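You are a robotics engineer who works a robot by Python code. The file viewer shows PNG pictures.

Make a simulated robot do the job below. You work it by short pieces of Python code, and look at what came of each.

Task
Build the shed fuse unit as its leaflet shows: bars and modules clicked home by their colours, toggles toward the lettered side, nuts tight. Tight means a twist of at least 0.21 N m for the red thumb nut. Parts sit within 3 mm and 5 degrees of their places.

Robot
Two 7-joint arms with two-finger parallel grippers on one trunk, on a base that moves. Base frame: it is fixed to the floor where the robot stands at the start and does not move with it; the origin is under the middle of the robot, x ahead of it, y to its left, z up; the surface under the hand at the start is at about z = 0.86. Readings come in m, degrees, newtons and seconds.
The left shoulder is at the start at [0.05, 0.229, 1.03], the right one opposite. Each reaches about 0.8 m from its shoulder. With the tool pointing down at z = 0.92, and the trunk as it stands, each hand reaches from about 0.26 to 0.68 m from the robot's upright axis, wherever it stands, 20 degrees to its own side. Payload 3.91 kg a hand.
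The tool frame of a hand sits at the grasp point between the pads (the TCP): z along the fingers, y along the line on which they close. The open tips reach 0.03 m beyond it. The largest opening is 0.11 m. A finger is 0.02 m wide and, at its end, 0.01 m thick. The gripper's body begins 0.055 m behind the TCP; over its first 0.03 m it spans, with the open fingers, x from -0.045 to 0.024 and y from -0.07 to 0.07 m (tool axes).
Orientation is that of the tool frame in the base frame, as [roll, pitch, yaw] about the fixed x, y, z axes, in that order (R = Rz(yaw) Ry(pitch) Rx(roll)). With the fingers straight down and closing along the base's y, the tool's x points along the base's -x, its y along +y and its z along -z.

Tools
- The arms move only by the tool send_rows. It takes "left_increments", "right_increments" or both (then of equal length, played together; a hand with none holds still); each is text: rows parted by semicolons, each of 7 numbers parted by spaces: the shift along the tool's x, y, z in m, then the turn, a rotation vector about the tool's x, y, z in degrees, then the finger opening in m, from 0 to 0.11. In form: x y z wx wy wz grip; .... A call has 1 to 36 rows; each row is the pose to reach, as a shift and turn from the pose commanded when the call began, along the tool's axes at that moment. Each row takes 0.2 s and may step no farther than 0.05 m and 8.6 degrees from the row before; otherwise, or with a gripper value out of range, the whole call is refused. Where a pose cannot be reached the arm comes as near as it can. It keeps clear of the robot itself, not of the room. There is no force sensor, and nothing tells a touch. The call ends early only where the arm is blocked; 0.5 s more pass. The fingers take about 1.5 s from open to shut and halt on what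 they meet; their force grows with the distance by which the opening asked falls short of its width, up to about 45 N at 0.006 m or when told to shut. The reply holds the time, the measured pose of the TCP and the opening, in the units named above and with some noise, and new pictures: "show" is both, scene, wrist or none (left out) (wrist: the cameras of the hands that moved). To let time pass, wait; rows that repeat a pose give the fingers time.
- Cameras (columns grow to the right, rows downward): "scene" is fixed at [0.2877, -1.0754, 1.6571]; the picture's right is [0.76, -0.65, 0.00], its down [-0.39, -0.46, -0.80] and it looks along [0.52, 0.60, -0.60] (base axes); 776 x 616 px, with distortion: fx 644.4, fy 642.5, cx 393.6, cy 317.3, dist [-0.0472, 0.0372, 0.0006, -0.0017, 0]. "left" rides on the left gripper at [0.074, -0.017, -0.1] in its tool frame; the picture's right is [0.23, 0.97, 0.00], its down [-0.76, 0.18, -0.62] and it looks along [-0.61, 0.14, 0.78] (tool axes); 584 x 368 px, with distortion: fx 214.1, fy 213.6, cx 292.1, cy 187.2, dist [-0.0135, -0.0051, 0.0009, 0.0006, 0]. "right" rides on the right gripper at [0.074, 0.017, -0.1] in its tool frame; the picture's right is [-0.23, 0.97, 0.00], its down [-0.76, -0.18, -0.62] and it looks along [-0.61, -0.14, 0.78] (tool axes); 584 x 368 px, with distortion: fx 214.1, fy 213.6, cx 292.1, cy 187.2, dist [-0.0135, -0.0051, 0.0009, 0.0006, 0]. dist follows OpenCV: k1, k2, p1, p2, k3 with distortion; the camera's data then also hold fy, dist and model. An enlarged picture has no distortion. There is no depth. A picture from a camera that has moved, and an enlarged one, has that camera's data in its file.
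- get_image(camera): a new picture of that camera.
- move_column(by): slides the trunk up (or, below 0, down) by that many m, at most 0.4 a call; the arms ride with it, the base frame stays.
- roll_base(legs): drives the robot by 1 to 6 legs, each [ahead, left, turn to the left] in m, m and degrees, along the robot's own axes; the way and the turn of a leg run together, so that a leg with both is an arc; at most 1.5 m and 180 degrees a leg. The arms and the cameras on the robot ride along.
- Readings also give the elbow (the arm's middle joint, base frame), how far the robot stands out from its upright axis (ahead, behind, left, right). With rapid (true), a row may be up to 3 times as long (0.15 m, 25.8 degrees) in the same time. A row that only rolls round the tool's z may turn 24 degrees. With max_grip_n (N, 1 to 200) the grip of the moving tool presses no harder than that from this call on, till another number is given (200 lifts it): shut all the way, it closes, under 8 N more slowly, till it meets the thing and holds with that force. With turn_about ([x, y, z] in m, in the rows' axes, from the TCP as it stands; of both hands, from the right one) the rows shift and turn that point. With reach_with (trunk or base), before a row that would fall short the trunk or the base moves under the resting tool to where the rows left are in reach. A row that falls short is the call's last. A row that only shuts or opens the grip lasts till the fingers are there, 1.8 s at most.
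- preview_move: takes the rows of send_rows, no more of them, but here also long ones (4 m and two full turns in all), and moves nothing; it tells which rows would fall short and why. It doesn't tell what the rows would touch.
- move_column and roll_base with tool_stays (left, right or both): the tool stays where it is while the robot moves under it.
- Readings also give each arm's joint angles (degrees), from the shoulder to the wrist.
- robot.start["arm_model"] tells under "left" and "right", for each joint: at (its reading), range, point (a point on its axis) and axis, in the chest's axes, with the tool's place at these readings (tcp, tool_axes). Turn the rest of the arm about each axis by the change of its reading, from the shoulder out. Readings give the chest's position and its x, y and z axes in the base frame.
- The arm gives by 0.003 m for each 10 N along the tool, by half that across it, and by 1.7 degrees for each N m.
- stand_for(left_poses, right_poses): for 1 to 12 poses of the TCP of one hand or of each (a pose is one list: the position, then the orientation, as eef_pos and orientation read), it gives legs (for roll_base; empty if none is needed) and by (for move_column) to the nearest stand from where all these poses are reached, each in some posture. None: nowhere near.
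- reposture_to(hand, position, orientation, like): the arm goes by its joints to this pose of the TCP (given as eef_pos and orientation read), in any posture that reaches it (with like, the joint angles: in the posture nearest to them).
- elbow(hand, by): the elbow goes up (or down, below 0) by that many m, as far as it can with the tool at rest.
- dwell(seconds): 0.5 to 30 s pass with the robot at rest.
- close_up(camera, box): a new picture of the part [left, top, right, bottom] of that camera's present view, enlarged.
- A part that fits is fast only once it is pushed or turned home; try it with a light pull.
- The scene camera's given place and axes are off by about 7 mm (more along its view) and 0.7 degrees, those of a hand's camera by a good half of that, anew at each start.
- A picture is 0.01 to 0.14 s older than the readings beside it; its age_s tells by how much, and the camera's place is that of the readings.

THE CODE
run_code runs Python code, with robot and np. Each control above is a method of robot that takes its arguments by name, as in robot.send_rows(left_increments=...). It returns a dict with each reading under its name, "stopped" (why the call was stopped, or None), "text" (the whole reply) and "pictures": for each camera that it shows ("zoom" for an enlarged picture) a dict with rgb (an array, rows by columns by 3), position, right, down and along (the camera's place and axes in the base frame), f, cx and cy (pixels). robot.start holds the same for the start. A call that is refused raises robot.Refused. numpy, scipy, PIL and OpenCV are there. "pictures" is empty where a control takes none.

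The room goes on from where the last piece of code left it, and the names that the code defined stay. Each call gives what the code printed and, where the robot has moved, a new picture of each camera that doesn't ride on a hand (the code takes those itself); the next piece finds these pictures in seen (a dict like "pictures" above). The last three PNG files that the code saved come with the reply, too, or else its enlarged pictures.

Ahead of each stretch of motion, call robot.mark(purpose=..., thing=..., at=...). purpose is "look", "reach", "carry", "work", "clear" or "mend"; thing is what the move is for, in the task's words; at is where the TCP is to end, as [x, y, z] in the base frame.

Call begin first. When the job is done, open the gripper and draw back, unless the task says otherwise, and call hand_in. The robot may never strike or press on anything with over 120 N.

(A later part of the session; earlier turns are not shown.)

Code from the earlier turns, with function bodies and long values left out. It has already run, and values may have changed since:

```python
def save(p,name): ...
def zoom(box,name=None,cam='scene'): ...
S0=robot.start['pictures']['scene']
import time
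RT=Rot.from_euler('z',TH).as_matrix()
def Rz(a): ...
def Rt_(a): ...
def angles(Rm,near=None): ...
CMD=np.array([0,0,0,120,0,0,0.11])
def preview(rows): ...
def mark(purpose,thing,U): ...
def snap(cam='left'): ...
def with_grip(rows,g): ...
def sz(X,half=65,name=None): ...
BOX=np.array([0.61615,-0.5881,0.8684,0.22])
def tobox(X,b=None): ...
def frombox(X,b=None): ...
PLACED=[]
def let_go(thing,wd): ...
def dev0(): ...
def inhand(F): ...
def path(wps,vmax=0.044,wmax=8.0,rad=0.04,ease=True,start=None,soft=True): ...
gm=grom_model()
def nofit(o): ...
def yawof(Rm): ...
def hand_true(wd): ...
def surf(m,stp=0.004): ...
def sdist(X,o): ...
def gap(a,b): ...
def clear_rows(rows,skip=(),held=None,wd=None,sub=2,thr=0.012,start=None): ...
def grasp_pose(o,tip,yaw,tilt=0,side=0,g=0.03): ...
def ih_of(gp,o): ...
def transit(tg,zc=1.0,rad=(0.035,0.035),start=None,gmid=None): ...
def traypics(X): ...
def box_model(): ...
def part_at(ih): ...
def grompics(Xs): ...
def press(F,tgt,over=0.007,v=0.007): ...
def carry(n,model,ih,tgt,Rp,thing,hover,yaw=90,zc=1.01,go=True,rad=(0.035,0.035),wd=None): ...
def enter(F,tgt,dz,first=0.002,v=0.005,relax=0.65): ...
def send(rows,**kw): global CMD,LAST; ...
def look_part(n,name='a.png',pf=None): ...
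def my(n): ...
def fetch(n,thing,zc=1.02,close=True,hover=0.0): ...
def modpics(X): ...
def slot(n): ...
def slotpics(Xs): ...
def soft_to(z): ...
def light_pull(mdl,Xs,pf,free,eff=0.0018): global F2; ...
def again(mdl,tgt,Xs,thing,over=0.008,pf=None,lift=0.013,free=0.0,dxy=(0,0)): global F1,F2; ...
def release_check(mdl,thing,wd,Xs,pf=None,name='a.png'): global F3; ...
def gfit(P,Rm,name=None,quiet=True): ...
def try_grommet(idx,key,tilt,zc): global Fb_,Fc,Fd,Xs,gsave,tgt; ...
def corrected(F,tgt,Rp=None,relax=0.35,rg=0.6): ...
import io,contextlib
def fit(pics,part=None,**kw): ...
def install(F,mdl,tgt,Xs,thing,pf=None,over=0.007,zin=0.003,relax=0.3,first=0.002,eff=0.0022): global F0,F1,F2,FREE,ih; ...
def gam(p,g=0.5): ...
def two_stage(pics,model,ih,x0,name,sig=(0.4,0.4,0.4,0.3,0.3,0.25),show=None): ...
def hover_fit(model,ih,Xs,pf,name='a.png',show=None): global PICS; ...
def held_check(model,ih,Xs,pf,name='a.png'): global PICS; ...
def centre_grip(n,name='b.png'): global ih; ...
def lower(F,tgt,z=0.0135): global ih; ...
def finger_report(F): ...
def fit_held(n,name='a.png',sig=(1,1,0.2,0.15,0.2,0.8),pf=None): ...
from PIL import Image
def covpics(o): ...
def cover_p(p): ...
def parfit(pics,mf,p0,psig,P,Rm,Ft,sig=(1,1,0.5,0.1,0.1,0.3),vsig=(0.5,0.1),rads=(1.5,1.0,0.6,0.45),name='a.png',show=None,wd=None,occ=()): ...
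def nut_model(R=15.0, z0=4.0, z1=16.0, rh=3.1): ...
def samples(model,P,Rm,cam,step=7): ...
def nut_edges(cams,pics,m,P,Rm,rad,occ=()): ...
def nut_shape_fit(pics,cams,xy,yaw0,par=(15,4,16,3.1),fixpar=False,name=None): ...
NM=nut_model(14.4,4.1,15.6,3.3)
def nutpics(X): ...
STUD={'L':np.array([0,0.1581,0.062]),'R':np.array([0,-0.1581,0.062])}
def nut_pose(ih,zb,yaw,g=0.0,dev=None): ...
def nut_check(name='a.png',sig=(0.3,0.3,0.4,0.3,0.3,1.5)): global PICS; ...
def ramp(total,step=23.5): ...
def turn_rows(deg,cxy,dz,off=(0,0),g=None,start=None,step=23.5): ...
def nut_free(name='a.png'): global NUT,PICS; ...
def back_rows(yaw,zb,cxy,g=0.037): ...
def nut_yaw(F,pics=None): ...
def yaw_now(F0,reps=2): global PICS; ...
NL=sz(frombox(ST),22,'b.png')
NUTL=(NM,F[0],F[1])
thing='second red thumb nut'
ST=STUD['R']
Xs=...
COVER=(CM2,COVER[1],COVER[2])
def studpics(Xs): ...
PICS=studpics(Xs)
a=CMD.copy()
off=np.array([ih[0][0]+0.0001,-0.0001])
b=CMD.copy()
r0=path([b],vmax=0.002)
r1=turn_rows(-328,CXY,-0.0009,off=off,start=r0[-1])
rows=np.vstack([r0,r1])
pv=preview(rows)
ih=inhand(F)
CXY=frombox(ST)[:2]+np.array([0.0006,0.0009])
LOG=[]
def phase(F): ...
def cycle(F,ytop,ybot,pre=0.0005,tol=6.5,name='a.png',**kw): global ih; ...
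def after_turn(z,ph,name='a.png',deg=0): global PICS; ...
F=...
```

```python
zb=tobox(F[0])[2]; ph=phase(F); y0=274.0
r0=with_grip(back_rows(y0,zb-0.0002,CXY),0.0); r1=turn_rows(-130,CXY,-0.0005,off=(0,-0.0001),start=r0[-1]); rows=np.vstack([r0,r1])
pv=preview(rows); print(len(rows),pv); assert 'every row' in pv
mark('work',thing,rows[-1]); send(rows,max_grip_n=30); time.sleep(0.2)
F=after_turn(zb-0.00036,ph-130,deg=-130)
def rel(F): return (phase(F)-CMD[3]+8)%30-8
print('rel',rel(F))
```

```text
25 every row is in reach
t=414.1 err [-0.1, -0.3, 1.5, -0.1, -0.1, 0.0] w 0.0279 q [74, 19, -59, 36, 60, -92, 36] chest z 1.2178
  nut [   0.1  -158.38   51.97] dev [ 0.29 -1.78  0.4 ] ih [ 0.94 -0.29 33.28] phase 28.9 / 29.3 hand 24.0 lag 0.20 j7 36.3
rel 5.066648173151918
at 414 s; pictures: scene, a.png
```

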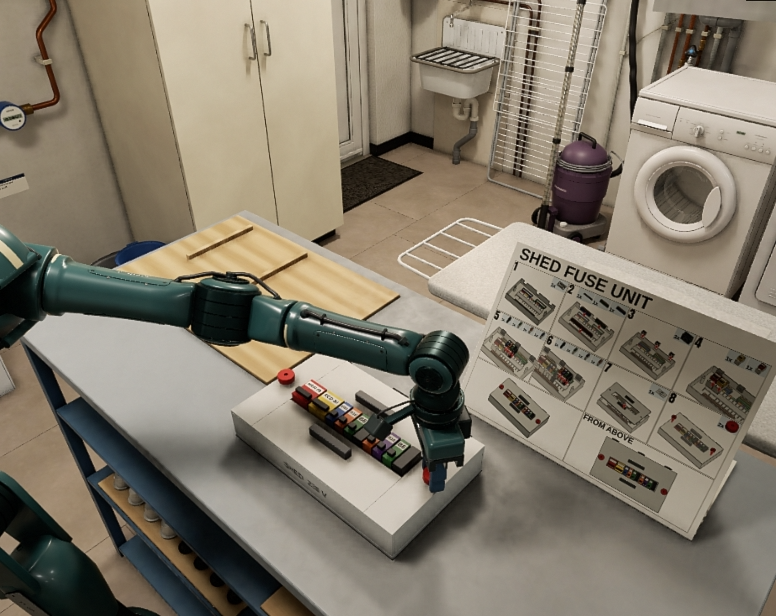

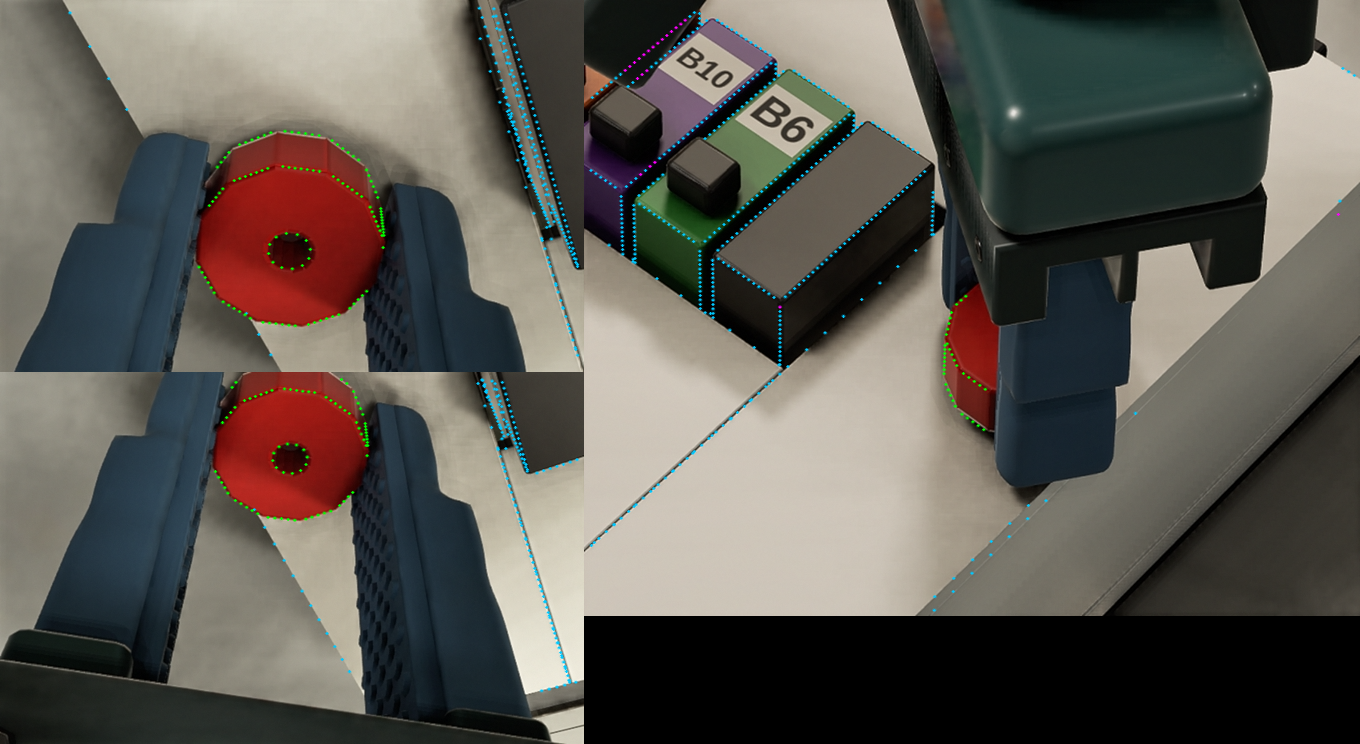

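```python
for k in range(6):
    ph=phase(F); z=tobox(F[0])[2]; st=8 if k==0 else 14
    rows=[]
    for f in (0.3,0.72,1.0): b=CMD.copy(); b[3]-=st*f; rows.append(b)
    send(rows); F=after_turn(z,ph-st*0.6,deg=-st); moved=(ph-phase(F)+5)%30-5; print('nut moved',moved,'of',st,'rel',rel(F))
    if moved<st-3 or LOG[-1][2]>0.55: break
```

```text
t=415.0 err [0.4, 1.0, 1.2, 0.1, -0.1, 0.1] w 0.0277 q [74, 19, -59, 36, 60, -92, 28] chest z 1.2178
  nut [   0.09 -158.19   52.43] dev [-0.35 -0.9   1.29] ih [ 0.2  -0.11 33.69] phase 23.6 / 23.7 hand 16.0 lag 0.08 j7 28.5
nut moved 5.45762225079562 of 8 rel 7.609025922356295
t=416.1 err [-0.2, -0.4, 0.5, -0.0, 0.1, 0.2] w 0.0262 q [74, 19, -59, 35, 61, -91, 14] chest z 1.2178
  nut [   0.01 -158.29   52.23] dev [-0.13 -1.53  1.21] ih [ 0.51 -0.17 33.82] phase 22.4 / 22.9 hand 2.0 lag 0.03 j7 14.1
nut moved 0.9467651432819792 of 14 rel 20.66226077907433
at 416 s; pictures: scene, a.png
```

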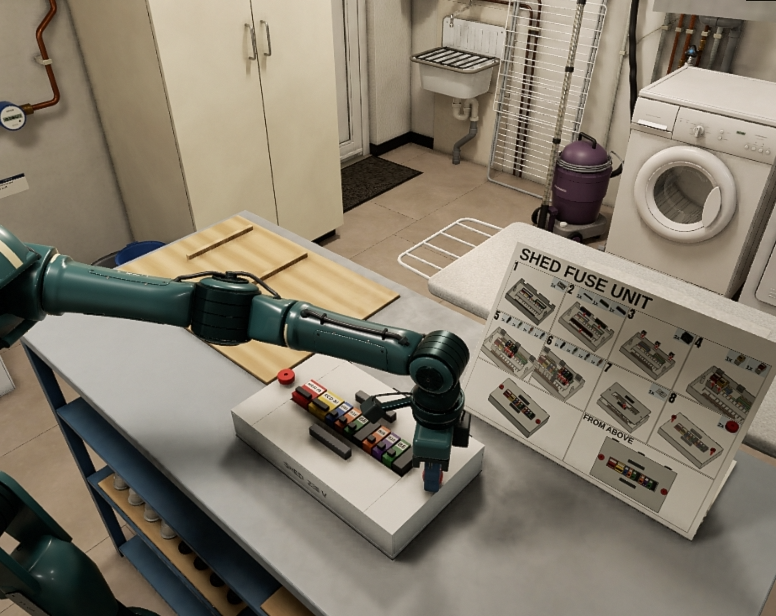

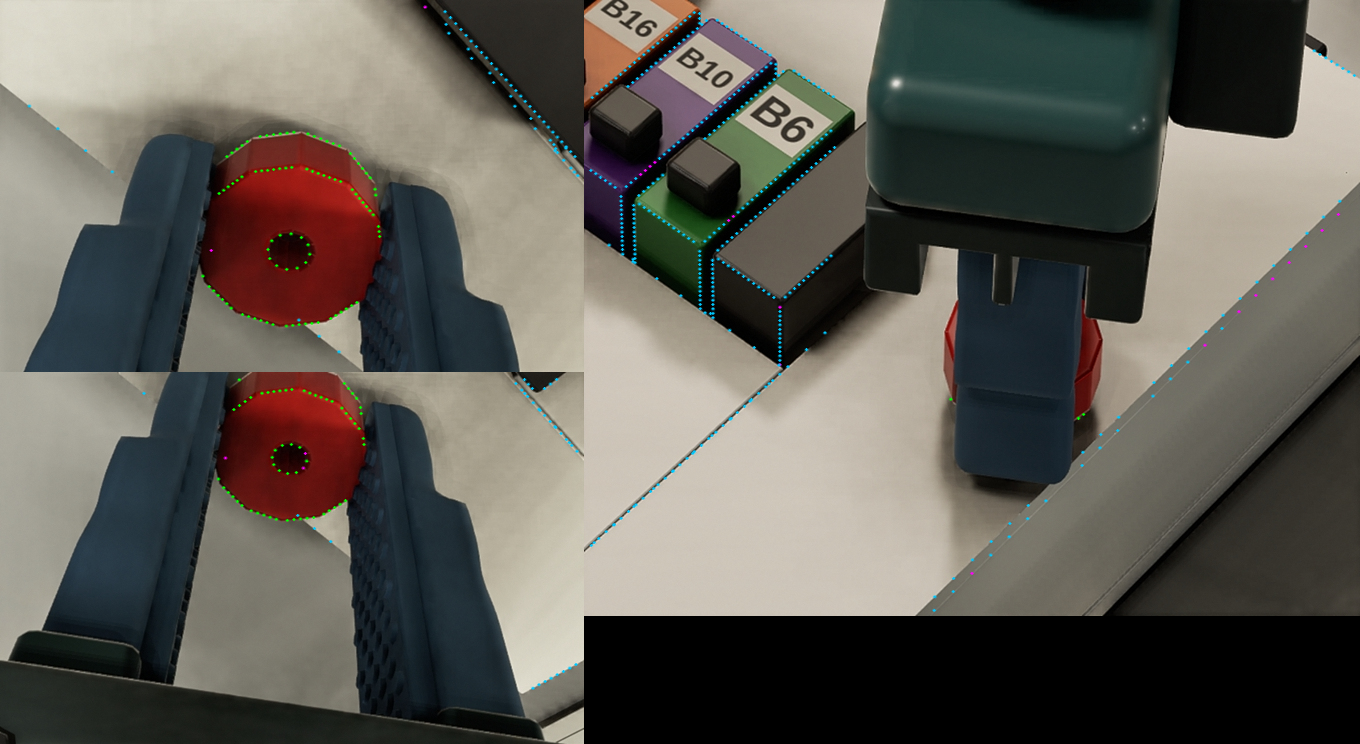

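```python
ph=phase(F); y0=ph+30*round((CMD[3]-ph)/30); print(y0)
a=CMD.copy(); a[6]=0.037; b=a.copy(); b[3]=y0; b[2]=BOX[2]+0.0523+0.0326; b[:2]+=[-0.0001,0.0003]
rows=np.vstack([a,path([b],vmax=0.004,wmax=6,start=a)])
send(rows); time.sleep(0.3)
F=after_turn(0.0523,ph); l0,F=yaw_now(F); print('ih',(inhand(F)[0]*1000).round(2))
```

```text
112.66226077907433
t=417.7 err [-1.1, 0.2, 1.3, 0.0, -0.0, 0.1] w 0.037 q [74, 19, -60, 35, 61, -91, 5] chest z 1.2178
  nut [   0.29 -158.28   52.02] dev [-0.04 -1.8   0.95] ih [ 0.5  -0.05 33.83] phase 22.9 / 22.5 hand 22.7 lag 0.06 j7 5.0
lag [0.06  0.059] dev [ 0.05 -1.76  0.95] nut [   0.41 -158.29   51.97] phase 22.5 22.9 j7 5.0 w 0.037
ih [ 0.47 -0.02 33.87]
at 418 s; pictures: scene, a.png
```

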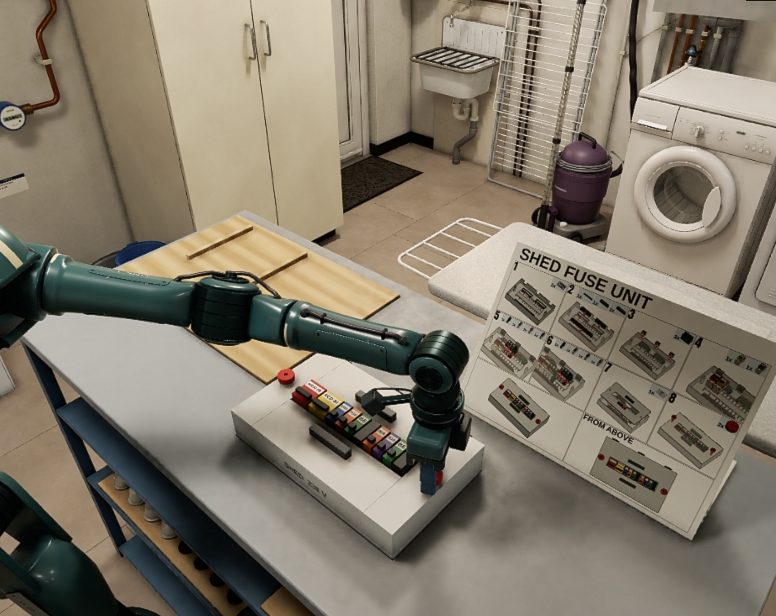

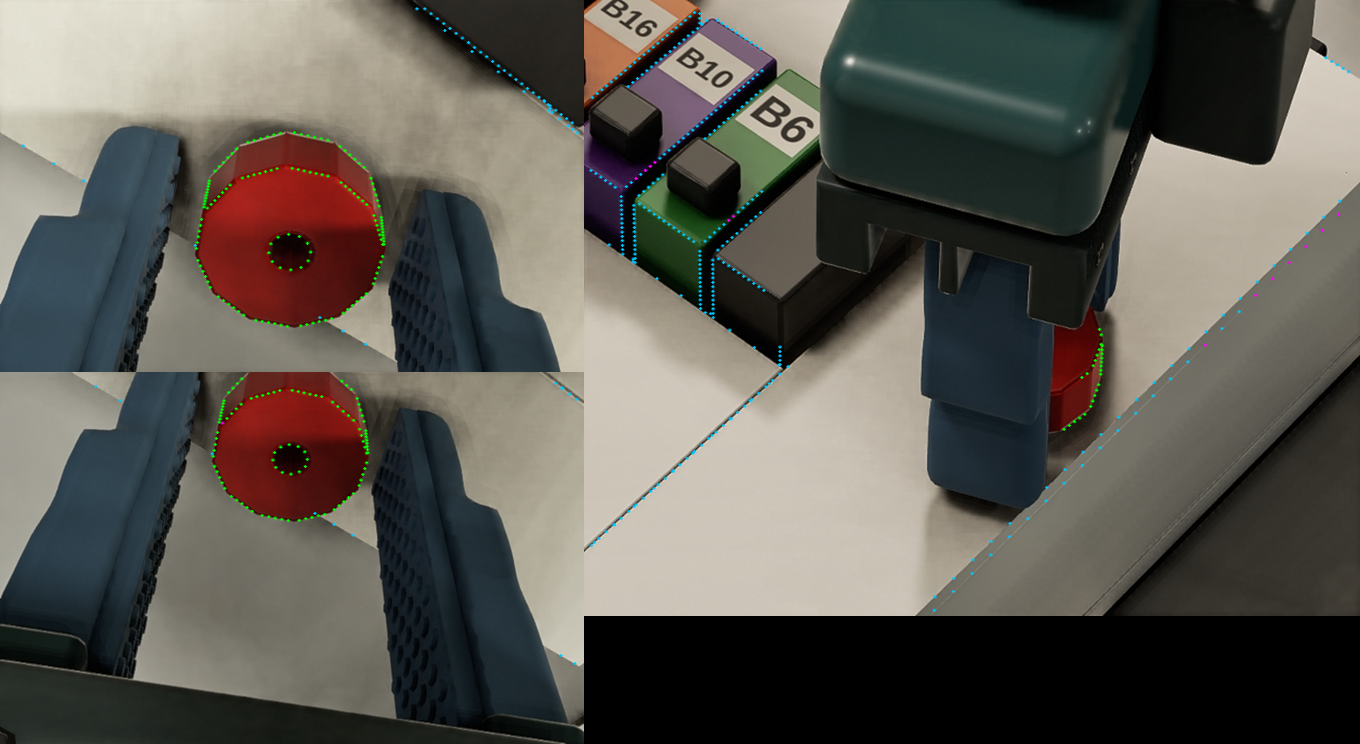

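```python
a=CMD.copy(); a[6]=0.0; rows=[a]
for d in (1.3,3.0,4.7,6.0): b=a.copy(); b[3]-=d; rows.append(b)
mark('work',thing,a); send(rows)
l1,F=yaw_now(F); print('cmd phase',CMD[3]%30,'twist',(l1-l0)/1.7, 'ih',(inhand(F)[0]*1000).round(2))
```

```text
t=419.6 err [-0.4, -0.8, 1.4, 0.4, -0.1, 0.1] w 0.0268 q [74, 20, -60, 36, 61, -91, 0] chest z 1.2179
lag [0.737 0.739] dev [-0.   -1.7   0.91] nut [   0.39 -158.34   51.97] phase 17.4 17.4 j7 -0.4 w 0.0268
cmd phase 16.66226077907433 twist 0.3992489520688694 ih [ 0.32 -0.09 33.84]
at 420 s; pictures: scene, a.png
```

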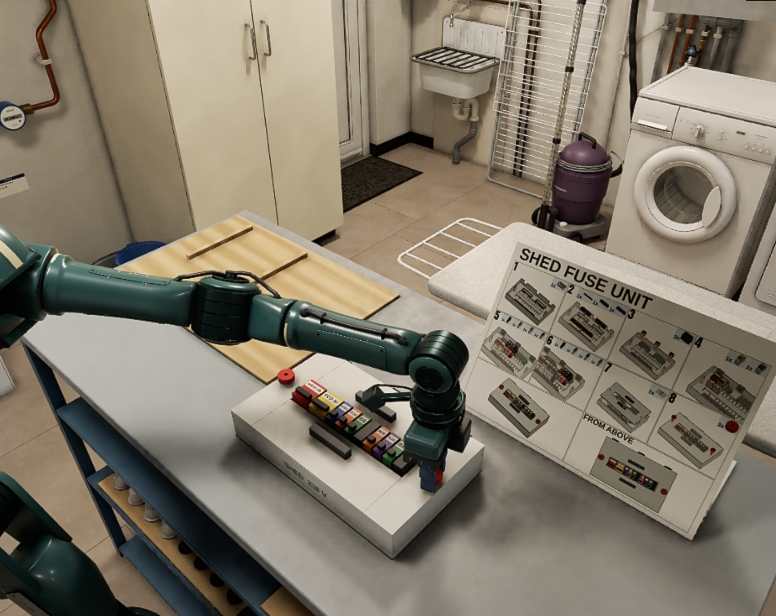

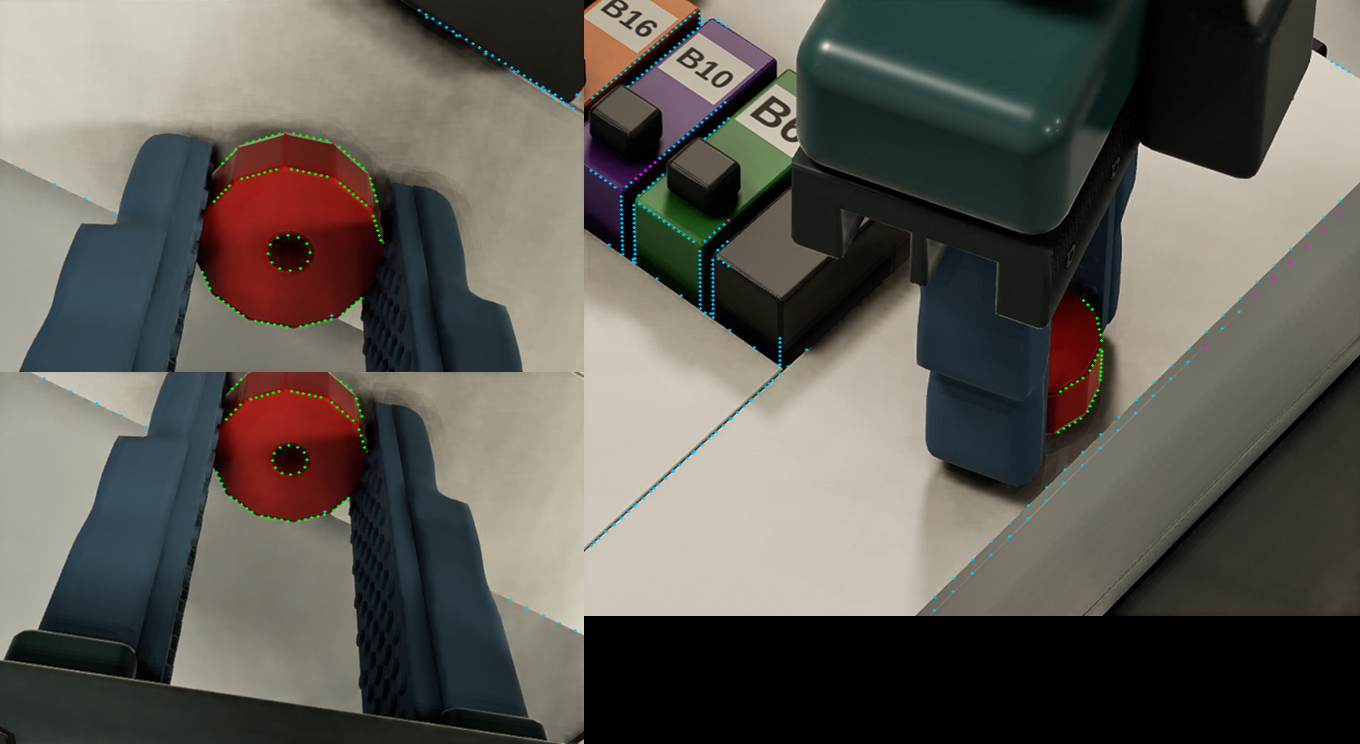

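```python
a=CMD.copy(); rows=[]
for d in (1.2,2.5): b=a.copy(); b[3]-=d; rows.append(b)
send(rows); l2,F=yaw_now(F); print('twist',(l2-l0)/1.7)
if (l2-l0)/1.7>0.33:
    let_go(thing,0.042); time.sleep(0.3); l3,F=yaw_now(F); print('twist by spring-back',(l2-l3)/1.7)
```

```text
t=420.2 err [-0.6, 1.3, 0.6, 0.6, -0.1, 0.1] w 0.0268 q [74, 20, -60, 36, 61, -91, -3] chest z 1.2178
lag [0.622 0.62 ] dev [-0.04 -1.63  0.92] nut [   0.38 -158.34   51.98] phase 14.8 14.8 j7 -2.7 w 0.0268
twist 0.3305511989221757
t=420.7 err [-1.9, 2.0, 0.2, -0.0, -0.3, 0.1] w 0.0421 q [74, 20, -60, 37, 62, -92, -3] chest z 1.2178
lag [0.059 0.061] dev [-1.45  0.28 -0.14] nut [   0.36 -158.32   52.03] phase 15.2 14.7 j7 -2.6 w 0.0421
twist by spring-back 0.3301214573938229
at 421 s; pictures: scene, a.png
```

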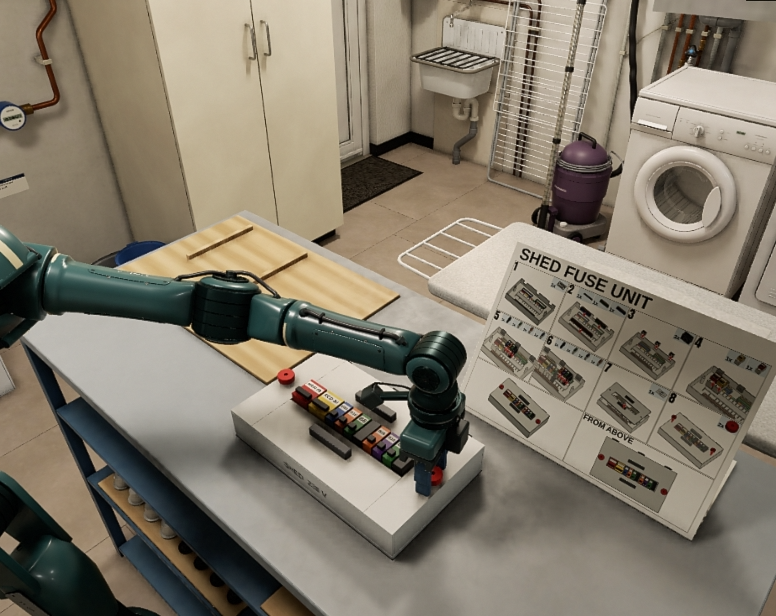

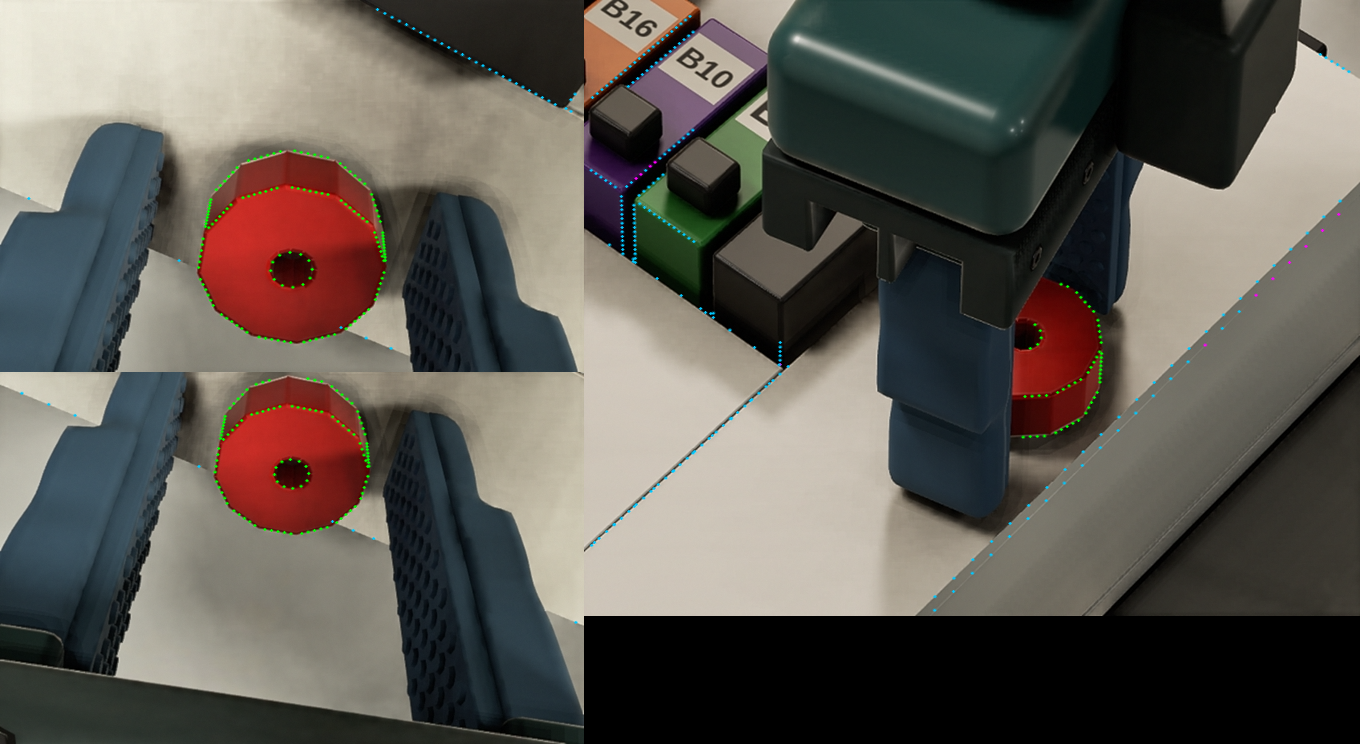

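```python
print('ih',(inhand(F)[0]*1000).round(2)); l0=l3; ph=phase(F)
a=CMD.copy(); a[6]=0.0; rows=[a]
for d in (1.3,3.2,5.3,7.0): b=a.copy(); b[3]-=d; rows.append(b)
mark('work',thing,a); send(rows)
F=after_turn(0.052,ph-5); l1,F=yaw_now(F); print('moved',(ph-phase(F)+5)%30-5,'rel',rel(F),'twist',(l1-l0)/1.7)
```

```text
ih [-1.87  0.81 32.75]
t=423.4 err [-0.7, 0.4, -1.3, 0.3, 0.1, 0.1] w 0.0274 q [74, 20, -60, 36, 62, -91, -10] chest z 1.2178
  nut [   0.25 -158.31   52.03] dev [-0.23 -0.96 -0.53] ih [-0.5  -0.18 32.33] phase 8.1 / 8.4 hand 7.2 lag 0.43 j7 -9.8
lag [0.433 0.434] dev [-0.2  -0.95 -0.53] nut [   0.31 -158.32   52.01] phase 8.3 8.1 j7 -9.8 w 0.0274
moved 6.705562309138491 rel 1.0654107903292243 twist 0.21930739647602845
at 423 s; pictures: scene, a.png
```

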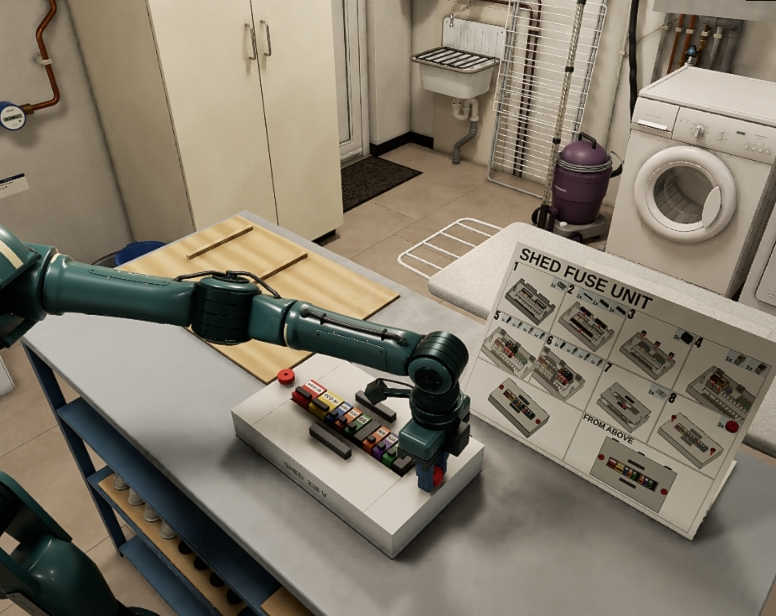

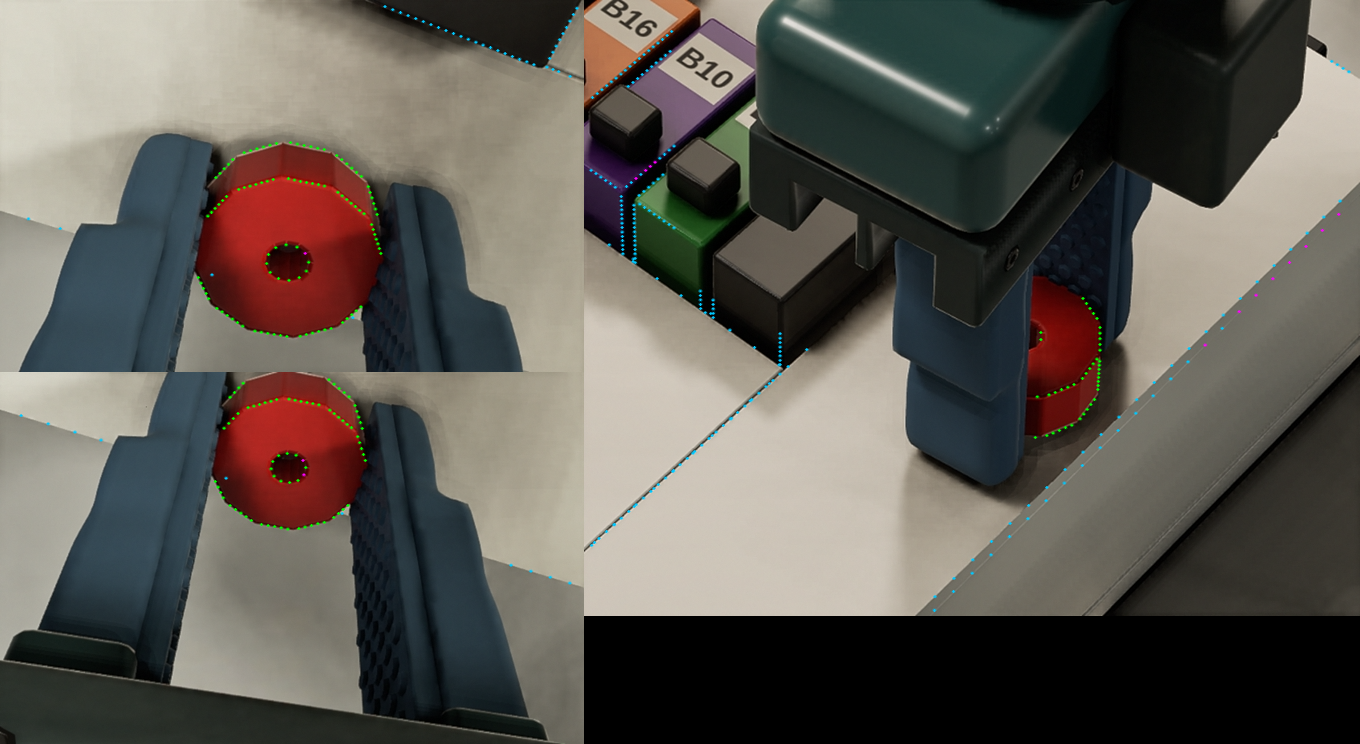

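```python
for k in range(4):
    ph=phase(F); z=tobox(F[0])[2]; st=8; rows=[]
    for f in (0.22,0.55,0.85,1.0): b=CMD.copy(); b[3]-=st*f; rows.append(b)
    send(rows); F=after_turn(z,ph-st*0.7,deg=-st); moved=(ph-phase(F)+5)%30-5; print('nut moved %.1f'%moved,'of',st,'rel %.1f'%rel(F),'twist %.2f'%((LOG[-1][2]-l0)/1.7))
    if moved<st-3 or LOG[-1][2]>0.8: break
```

```text
t=424.5 err [-0.4, 0.8, 0.2, 0.8, 0.3, 0.1] w 0.0274 q [75, 20, -64, 35, 65, -90, -17] chest z 1.2176
  nut [   0.24 -158.31   52.04] dev [-0.17 -1.02 -0.5 ] ih [-0.52 -0.15 32.35] phase 0.8 / 0.6 hand 29.2 lag 0.86 j7 -17.1
nut moved 7.5 of 8 rel 1.5 twist 0.47
at 424 s; pictures: scene, a.png
```

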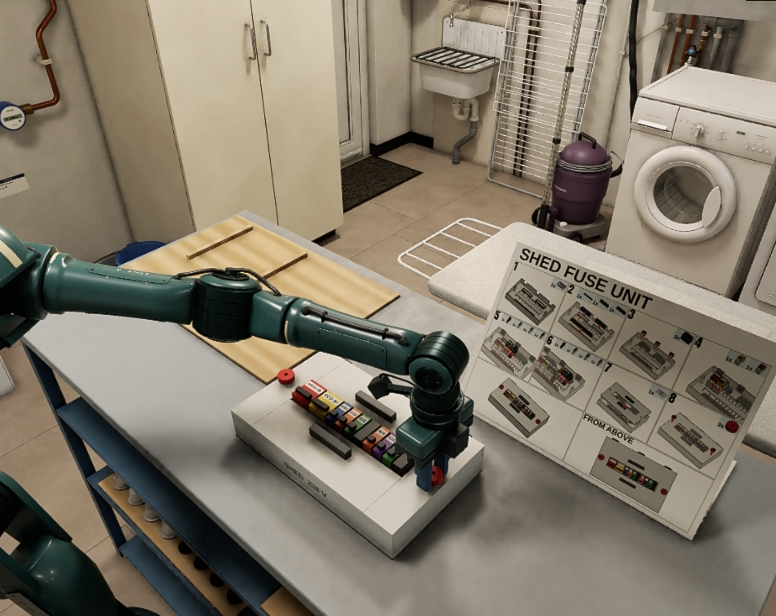

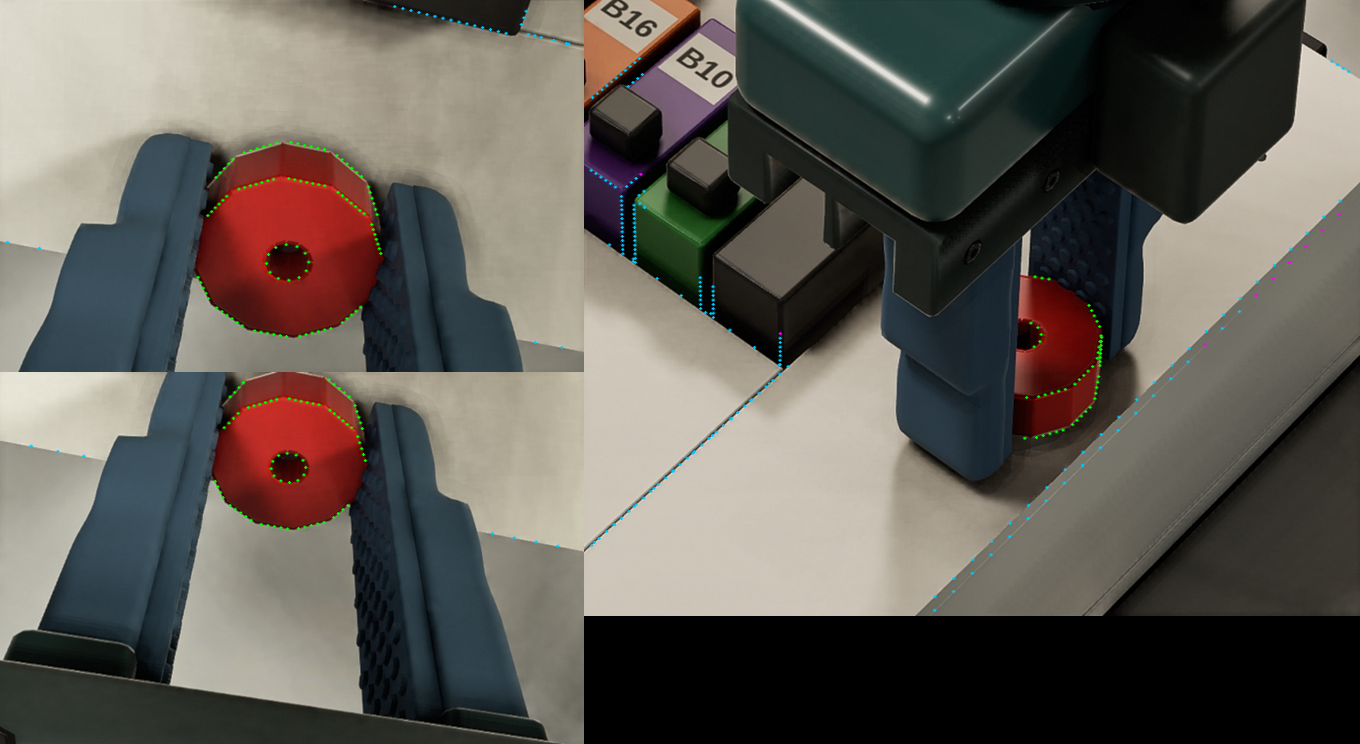

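```python
for k in range(3):
    ph=phase(F); z=tobox(F[0])[2]; st=8; rows=[]
    for f in (0.22,0.55,0.85,1.0): b=CMD.copy(); b[3]-=st*f; rows.append(b)
    send(rows); F=after_turn(z,ph-st*0.7,deg=-st); moved=(ph-phase(F)+5)%30-5; print('nut moved %.1f'%moved,'of',st,'rel %.1f'%rel(F),'twist %.2f'%((LOG[-1][2]-l0)/1.7))
    if moved<st-2 or LOG[-1][2]>0.8: break
```

```text
t=425.6 err [-1.1, -1.2, -0.0, 0.5, -0.0, 0.2] w 0.0277 q [75, 20, -64, 35, 65, -90, -25] chest z 1.2176
  nut [   0.2  -158.31   52.06] dev [-0.35 -2.04 -0.19] ih [ 0.51 -0.08 32.65] phase 0.4 / 30.0 hand 21.2 lag 0.65 j7 -25.4
nut moved 0.5 of 8 rel 9.0 twist 0.35
at 426 s; pictures: scene, a.png
```

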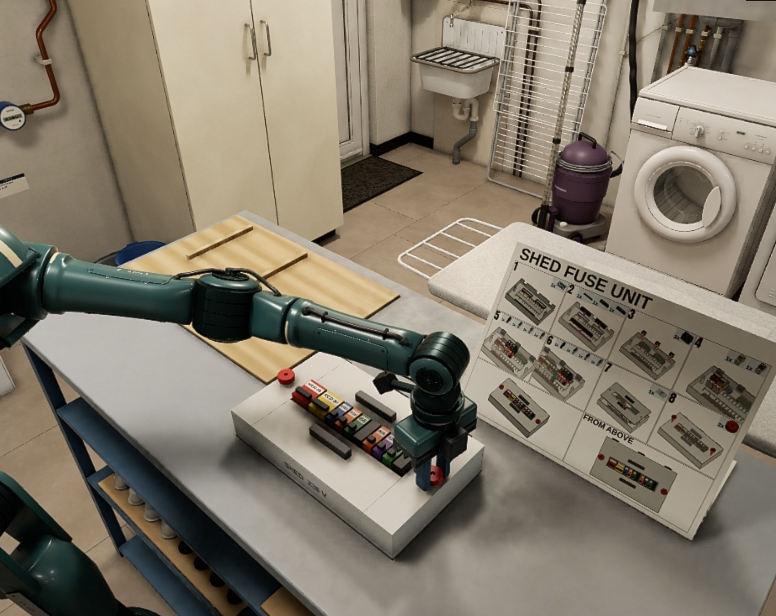

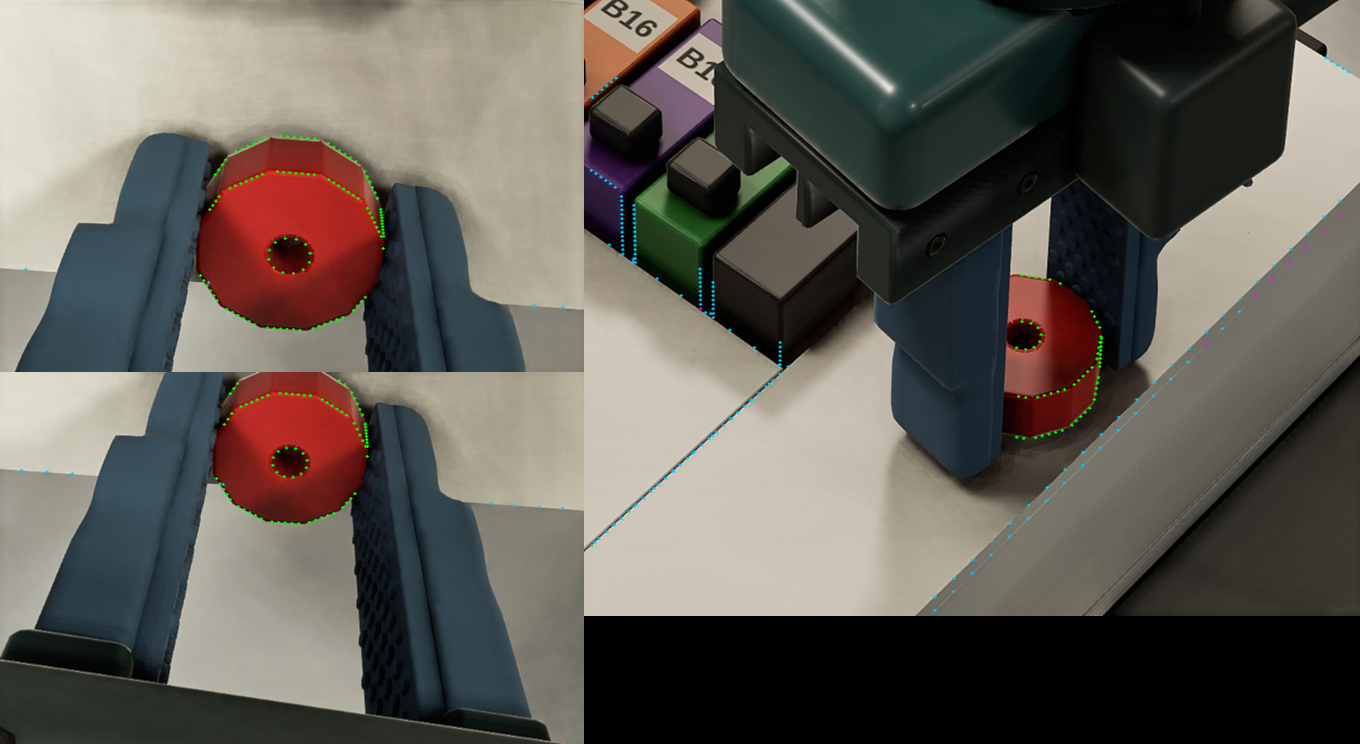

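```python
l2=LOG[-1][2]; NUTR=(NM,F[0],F[1]); PLACED.append(NUTR)
a=CMD.copy(); a[6]=0.044; u=a.copy(); u[2]=1.03; e=u.copy(); e[:3]=[0.49,-0.60,1.10]; e[3]=90
rows=np.vstack([a,path([u,e],rad=0.04,start=a)]); pv=preview(rows); print(len(rows),pv,clear_rows(rows[1:],start=a))
assert 'every row' in pv
mark('clear',thing,e); send(rows); time.sleep(0.5)
zoom([225,340,495,554],'a.png'); FL=sz(frombox(STUD['L']),30); FR=sz(frombox(STUD['R']),30)
Image.fromarray(np.hstack([FL['rgb'],FR['rgb']])).save('b.png'); save(snap(),'c.png')
```

```text
11 every row is in reach {('hand', 'p16'): (0.0113, 0), ('hand', 'p18'): (0.008, 0)}
t=429.0 err [-0.9, 0.0, 1.1, -0.2, 0.2, 0.1] w 0.0437 q [88, 50, -74, 104, 93, -104, 25] chest z 1.2173
at 429 s; pictures: scene, a.png, b.png, c.png
```

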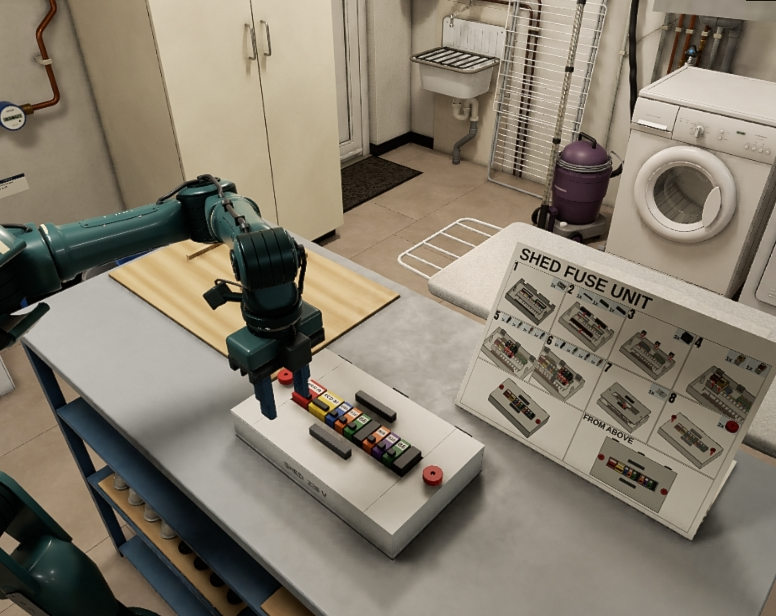

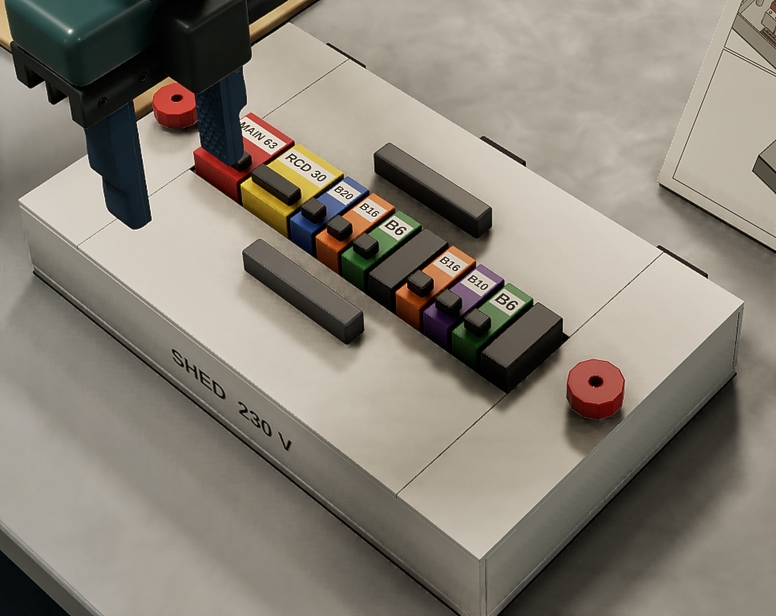

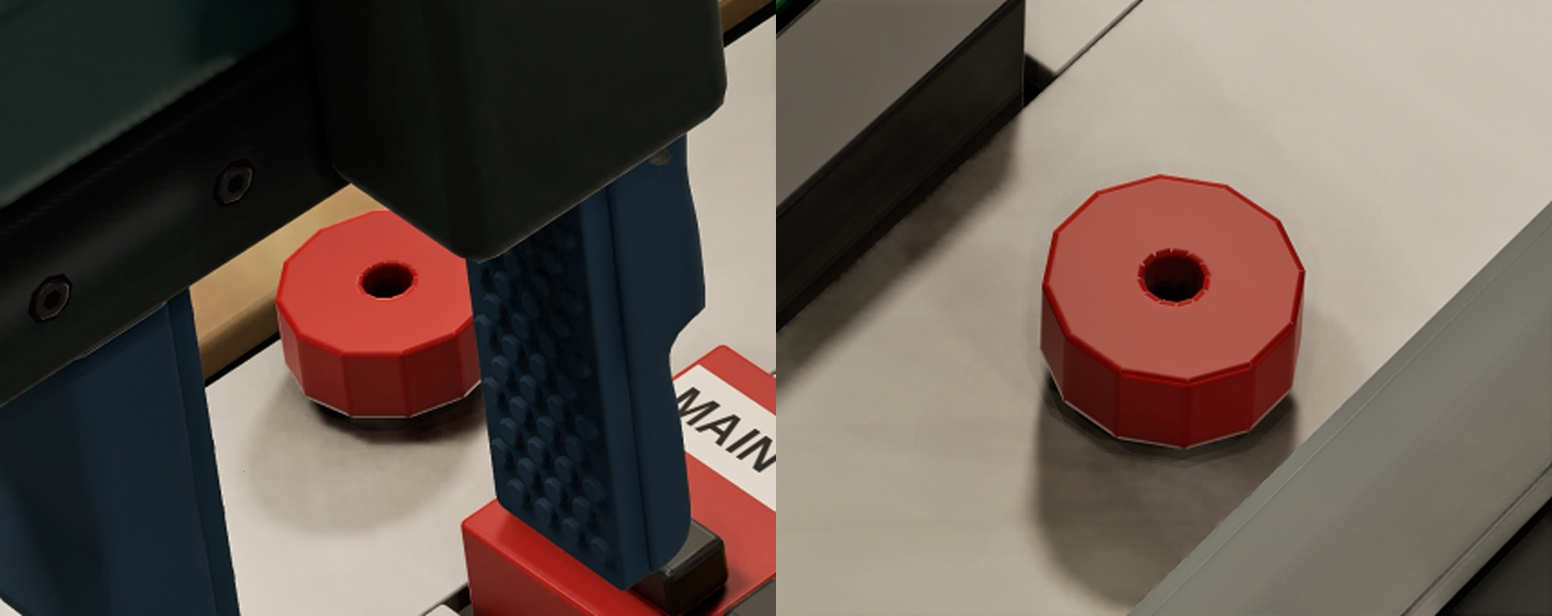

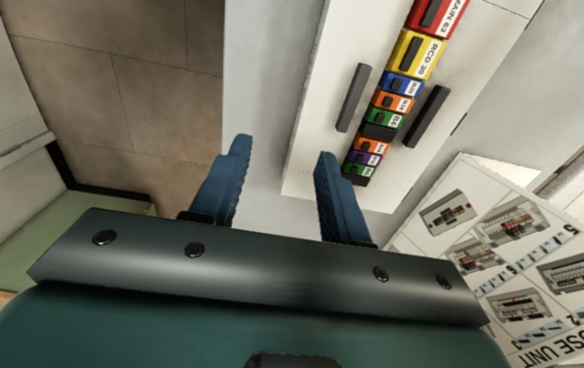

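```python
for nm,p,o,st in (('L',NL,NUTL,STUD['L']),('L now',FL,NUTL,STUD['L']),('R',FR,NUTR,STUD['R'])):
    P=frombox([0,st[1],0.0522])
    Fq=fit([p],(NM,P,o[2]),held=False,sig=(0.02,0.02,1,0.05,0.05,4),vsig=(0.01,0.01),usebox=False,hand=False,rads=(1.5,1,0.6,0.45),static=[],name=None,quiet=True)
    print(nm,(tobox(Fq[0])*1000).round(2),'phase %.1f'%(yawof(Fq[1])%30))
pics=[sz(frombox([0,-0.12,0.05]),70),sz(frombox([0.03,0.0,0.05]),70),sz(frombox([-0.07,-0.1,0.05]),70)]
Fq=fit(pics,COVER,held=False,sig=(0.5,0.5,0.5,0.2,0.2,0.2),vsig=(0.01,0.01),hand=False,rads=(1.5,1,0.6,0.45),static=[o for o in PLACED if o[0] is not gm and o is not COVER],name=None)
now=robot.get_image(camera='scene')['pictures']['scene']['rgb']
Image.fromarray(np.hstack([S0['rgb'],now])).save('a.png')
```

```text
L [  0.   158.1   52.41] phase 11.0
L now [ -0.   158.1   52.37] phase 11.3
R [   0.01 -158.11   52.22] phase 29.8
  0P:330/0.06 1P:349/0.11 2P:328/0.07 | tool dev mm [0. 0. 0.] deg [0. 0. 0.]  | part in box mm [-0.09 -0.55 48.23] rpy [ 0.04 -0.04 -0.19]
at 429 s; pictures: a.png
```

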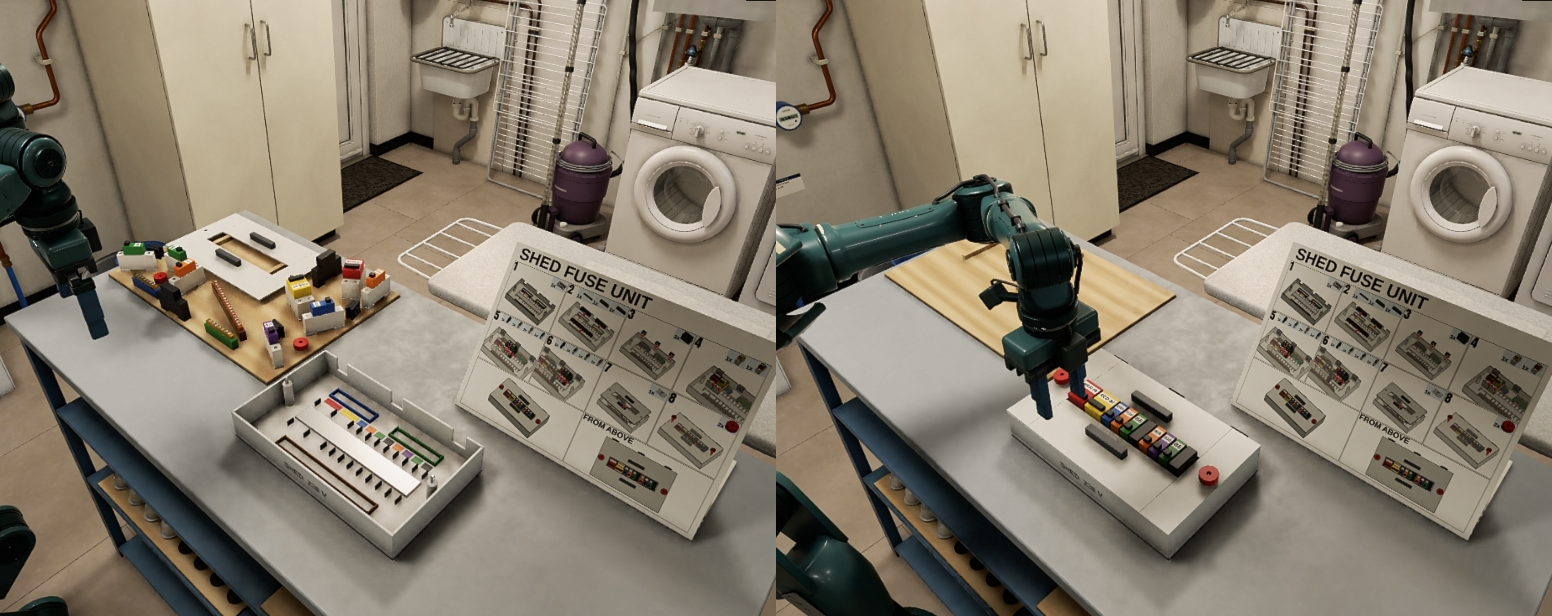

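Request:
hand_in()

```text
Handed in.
```

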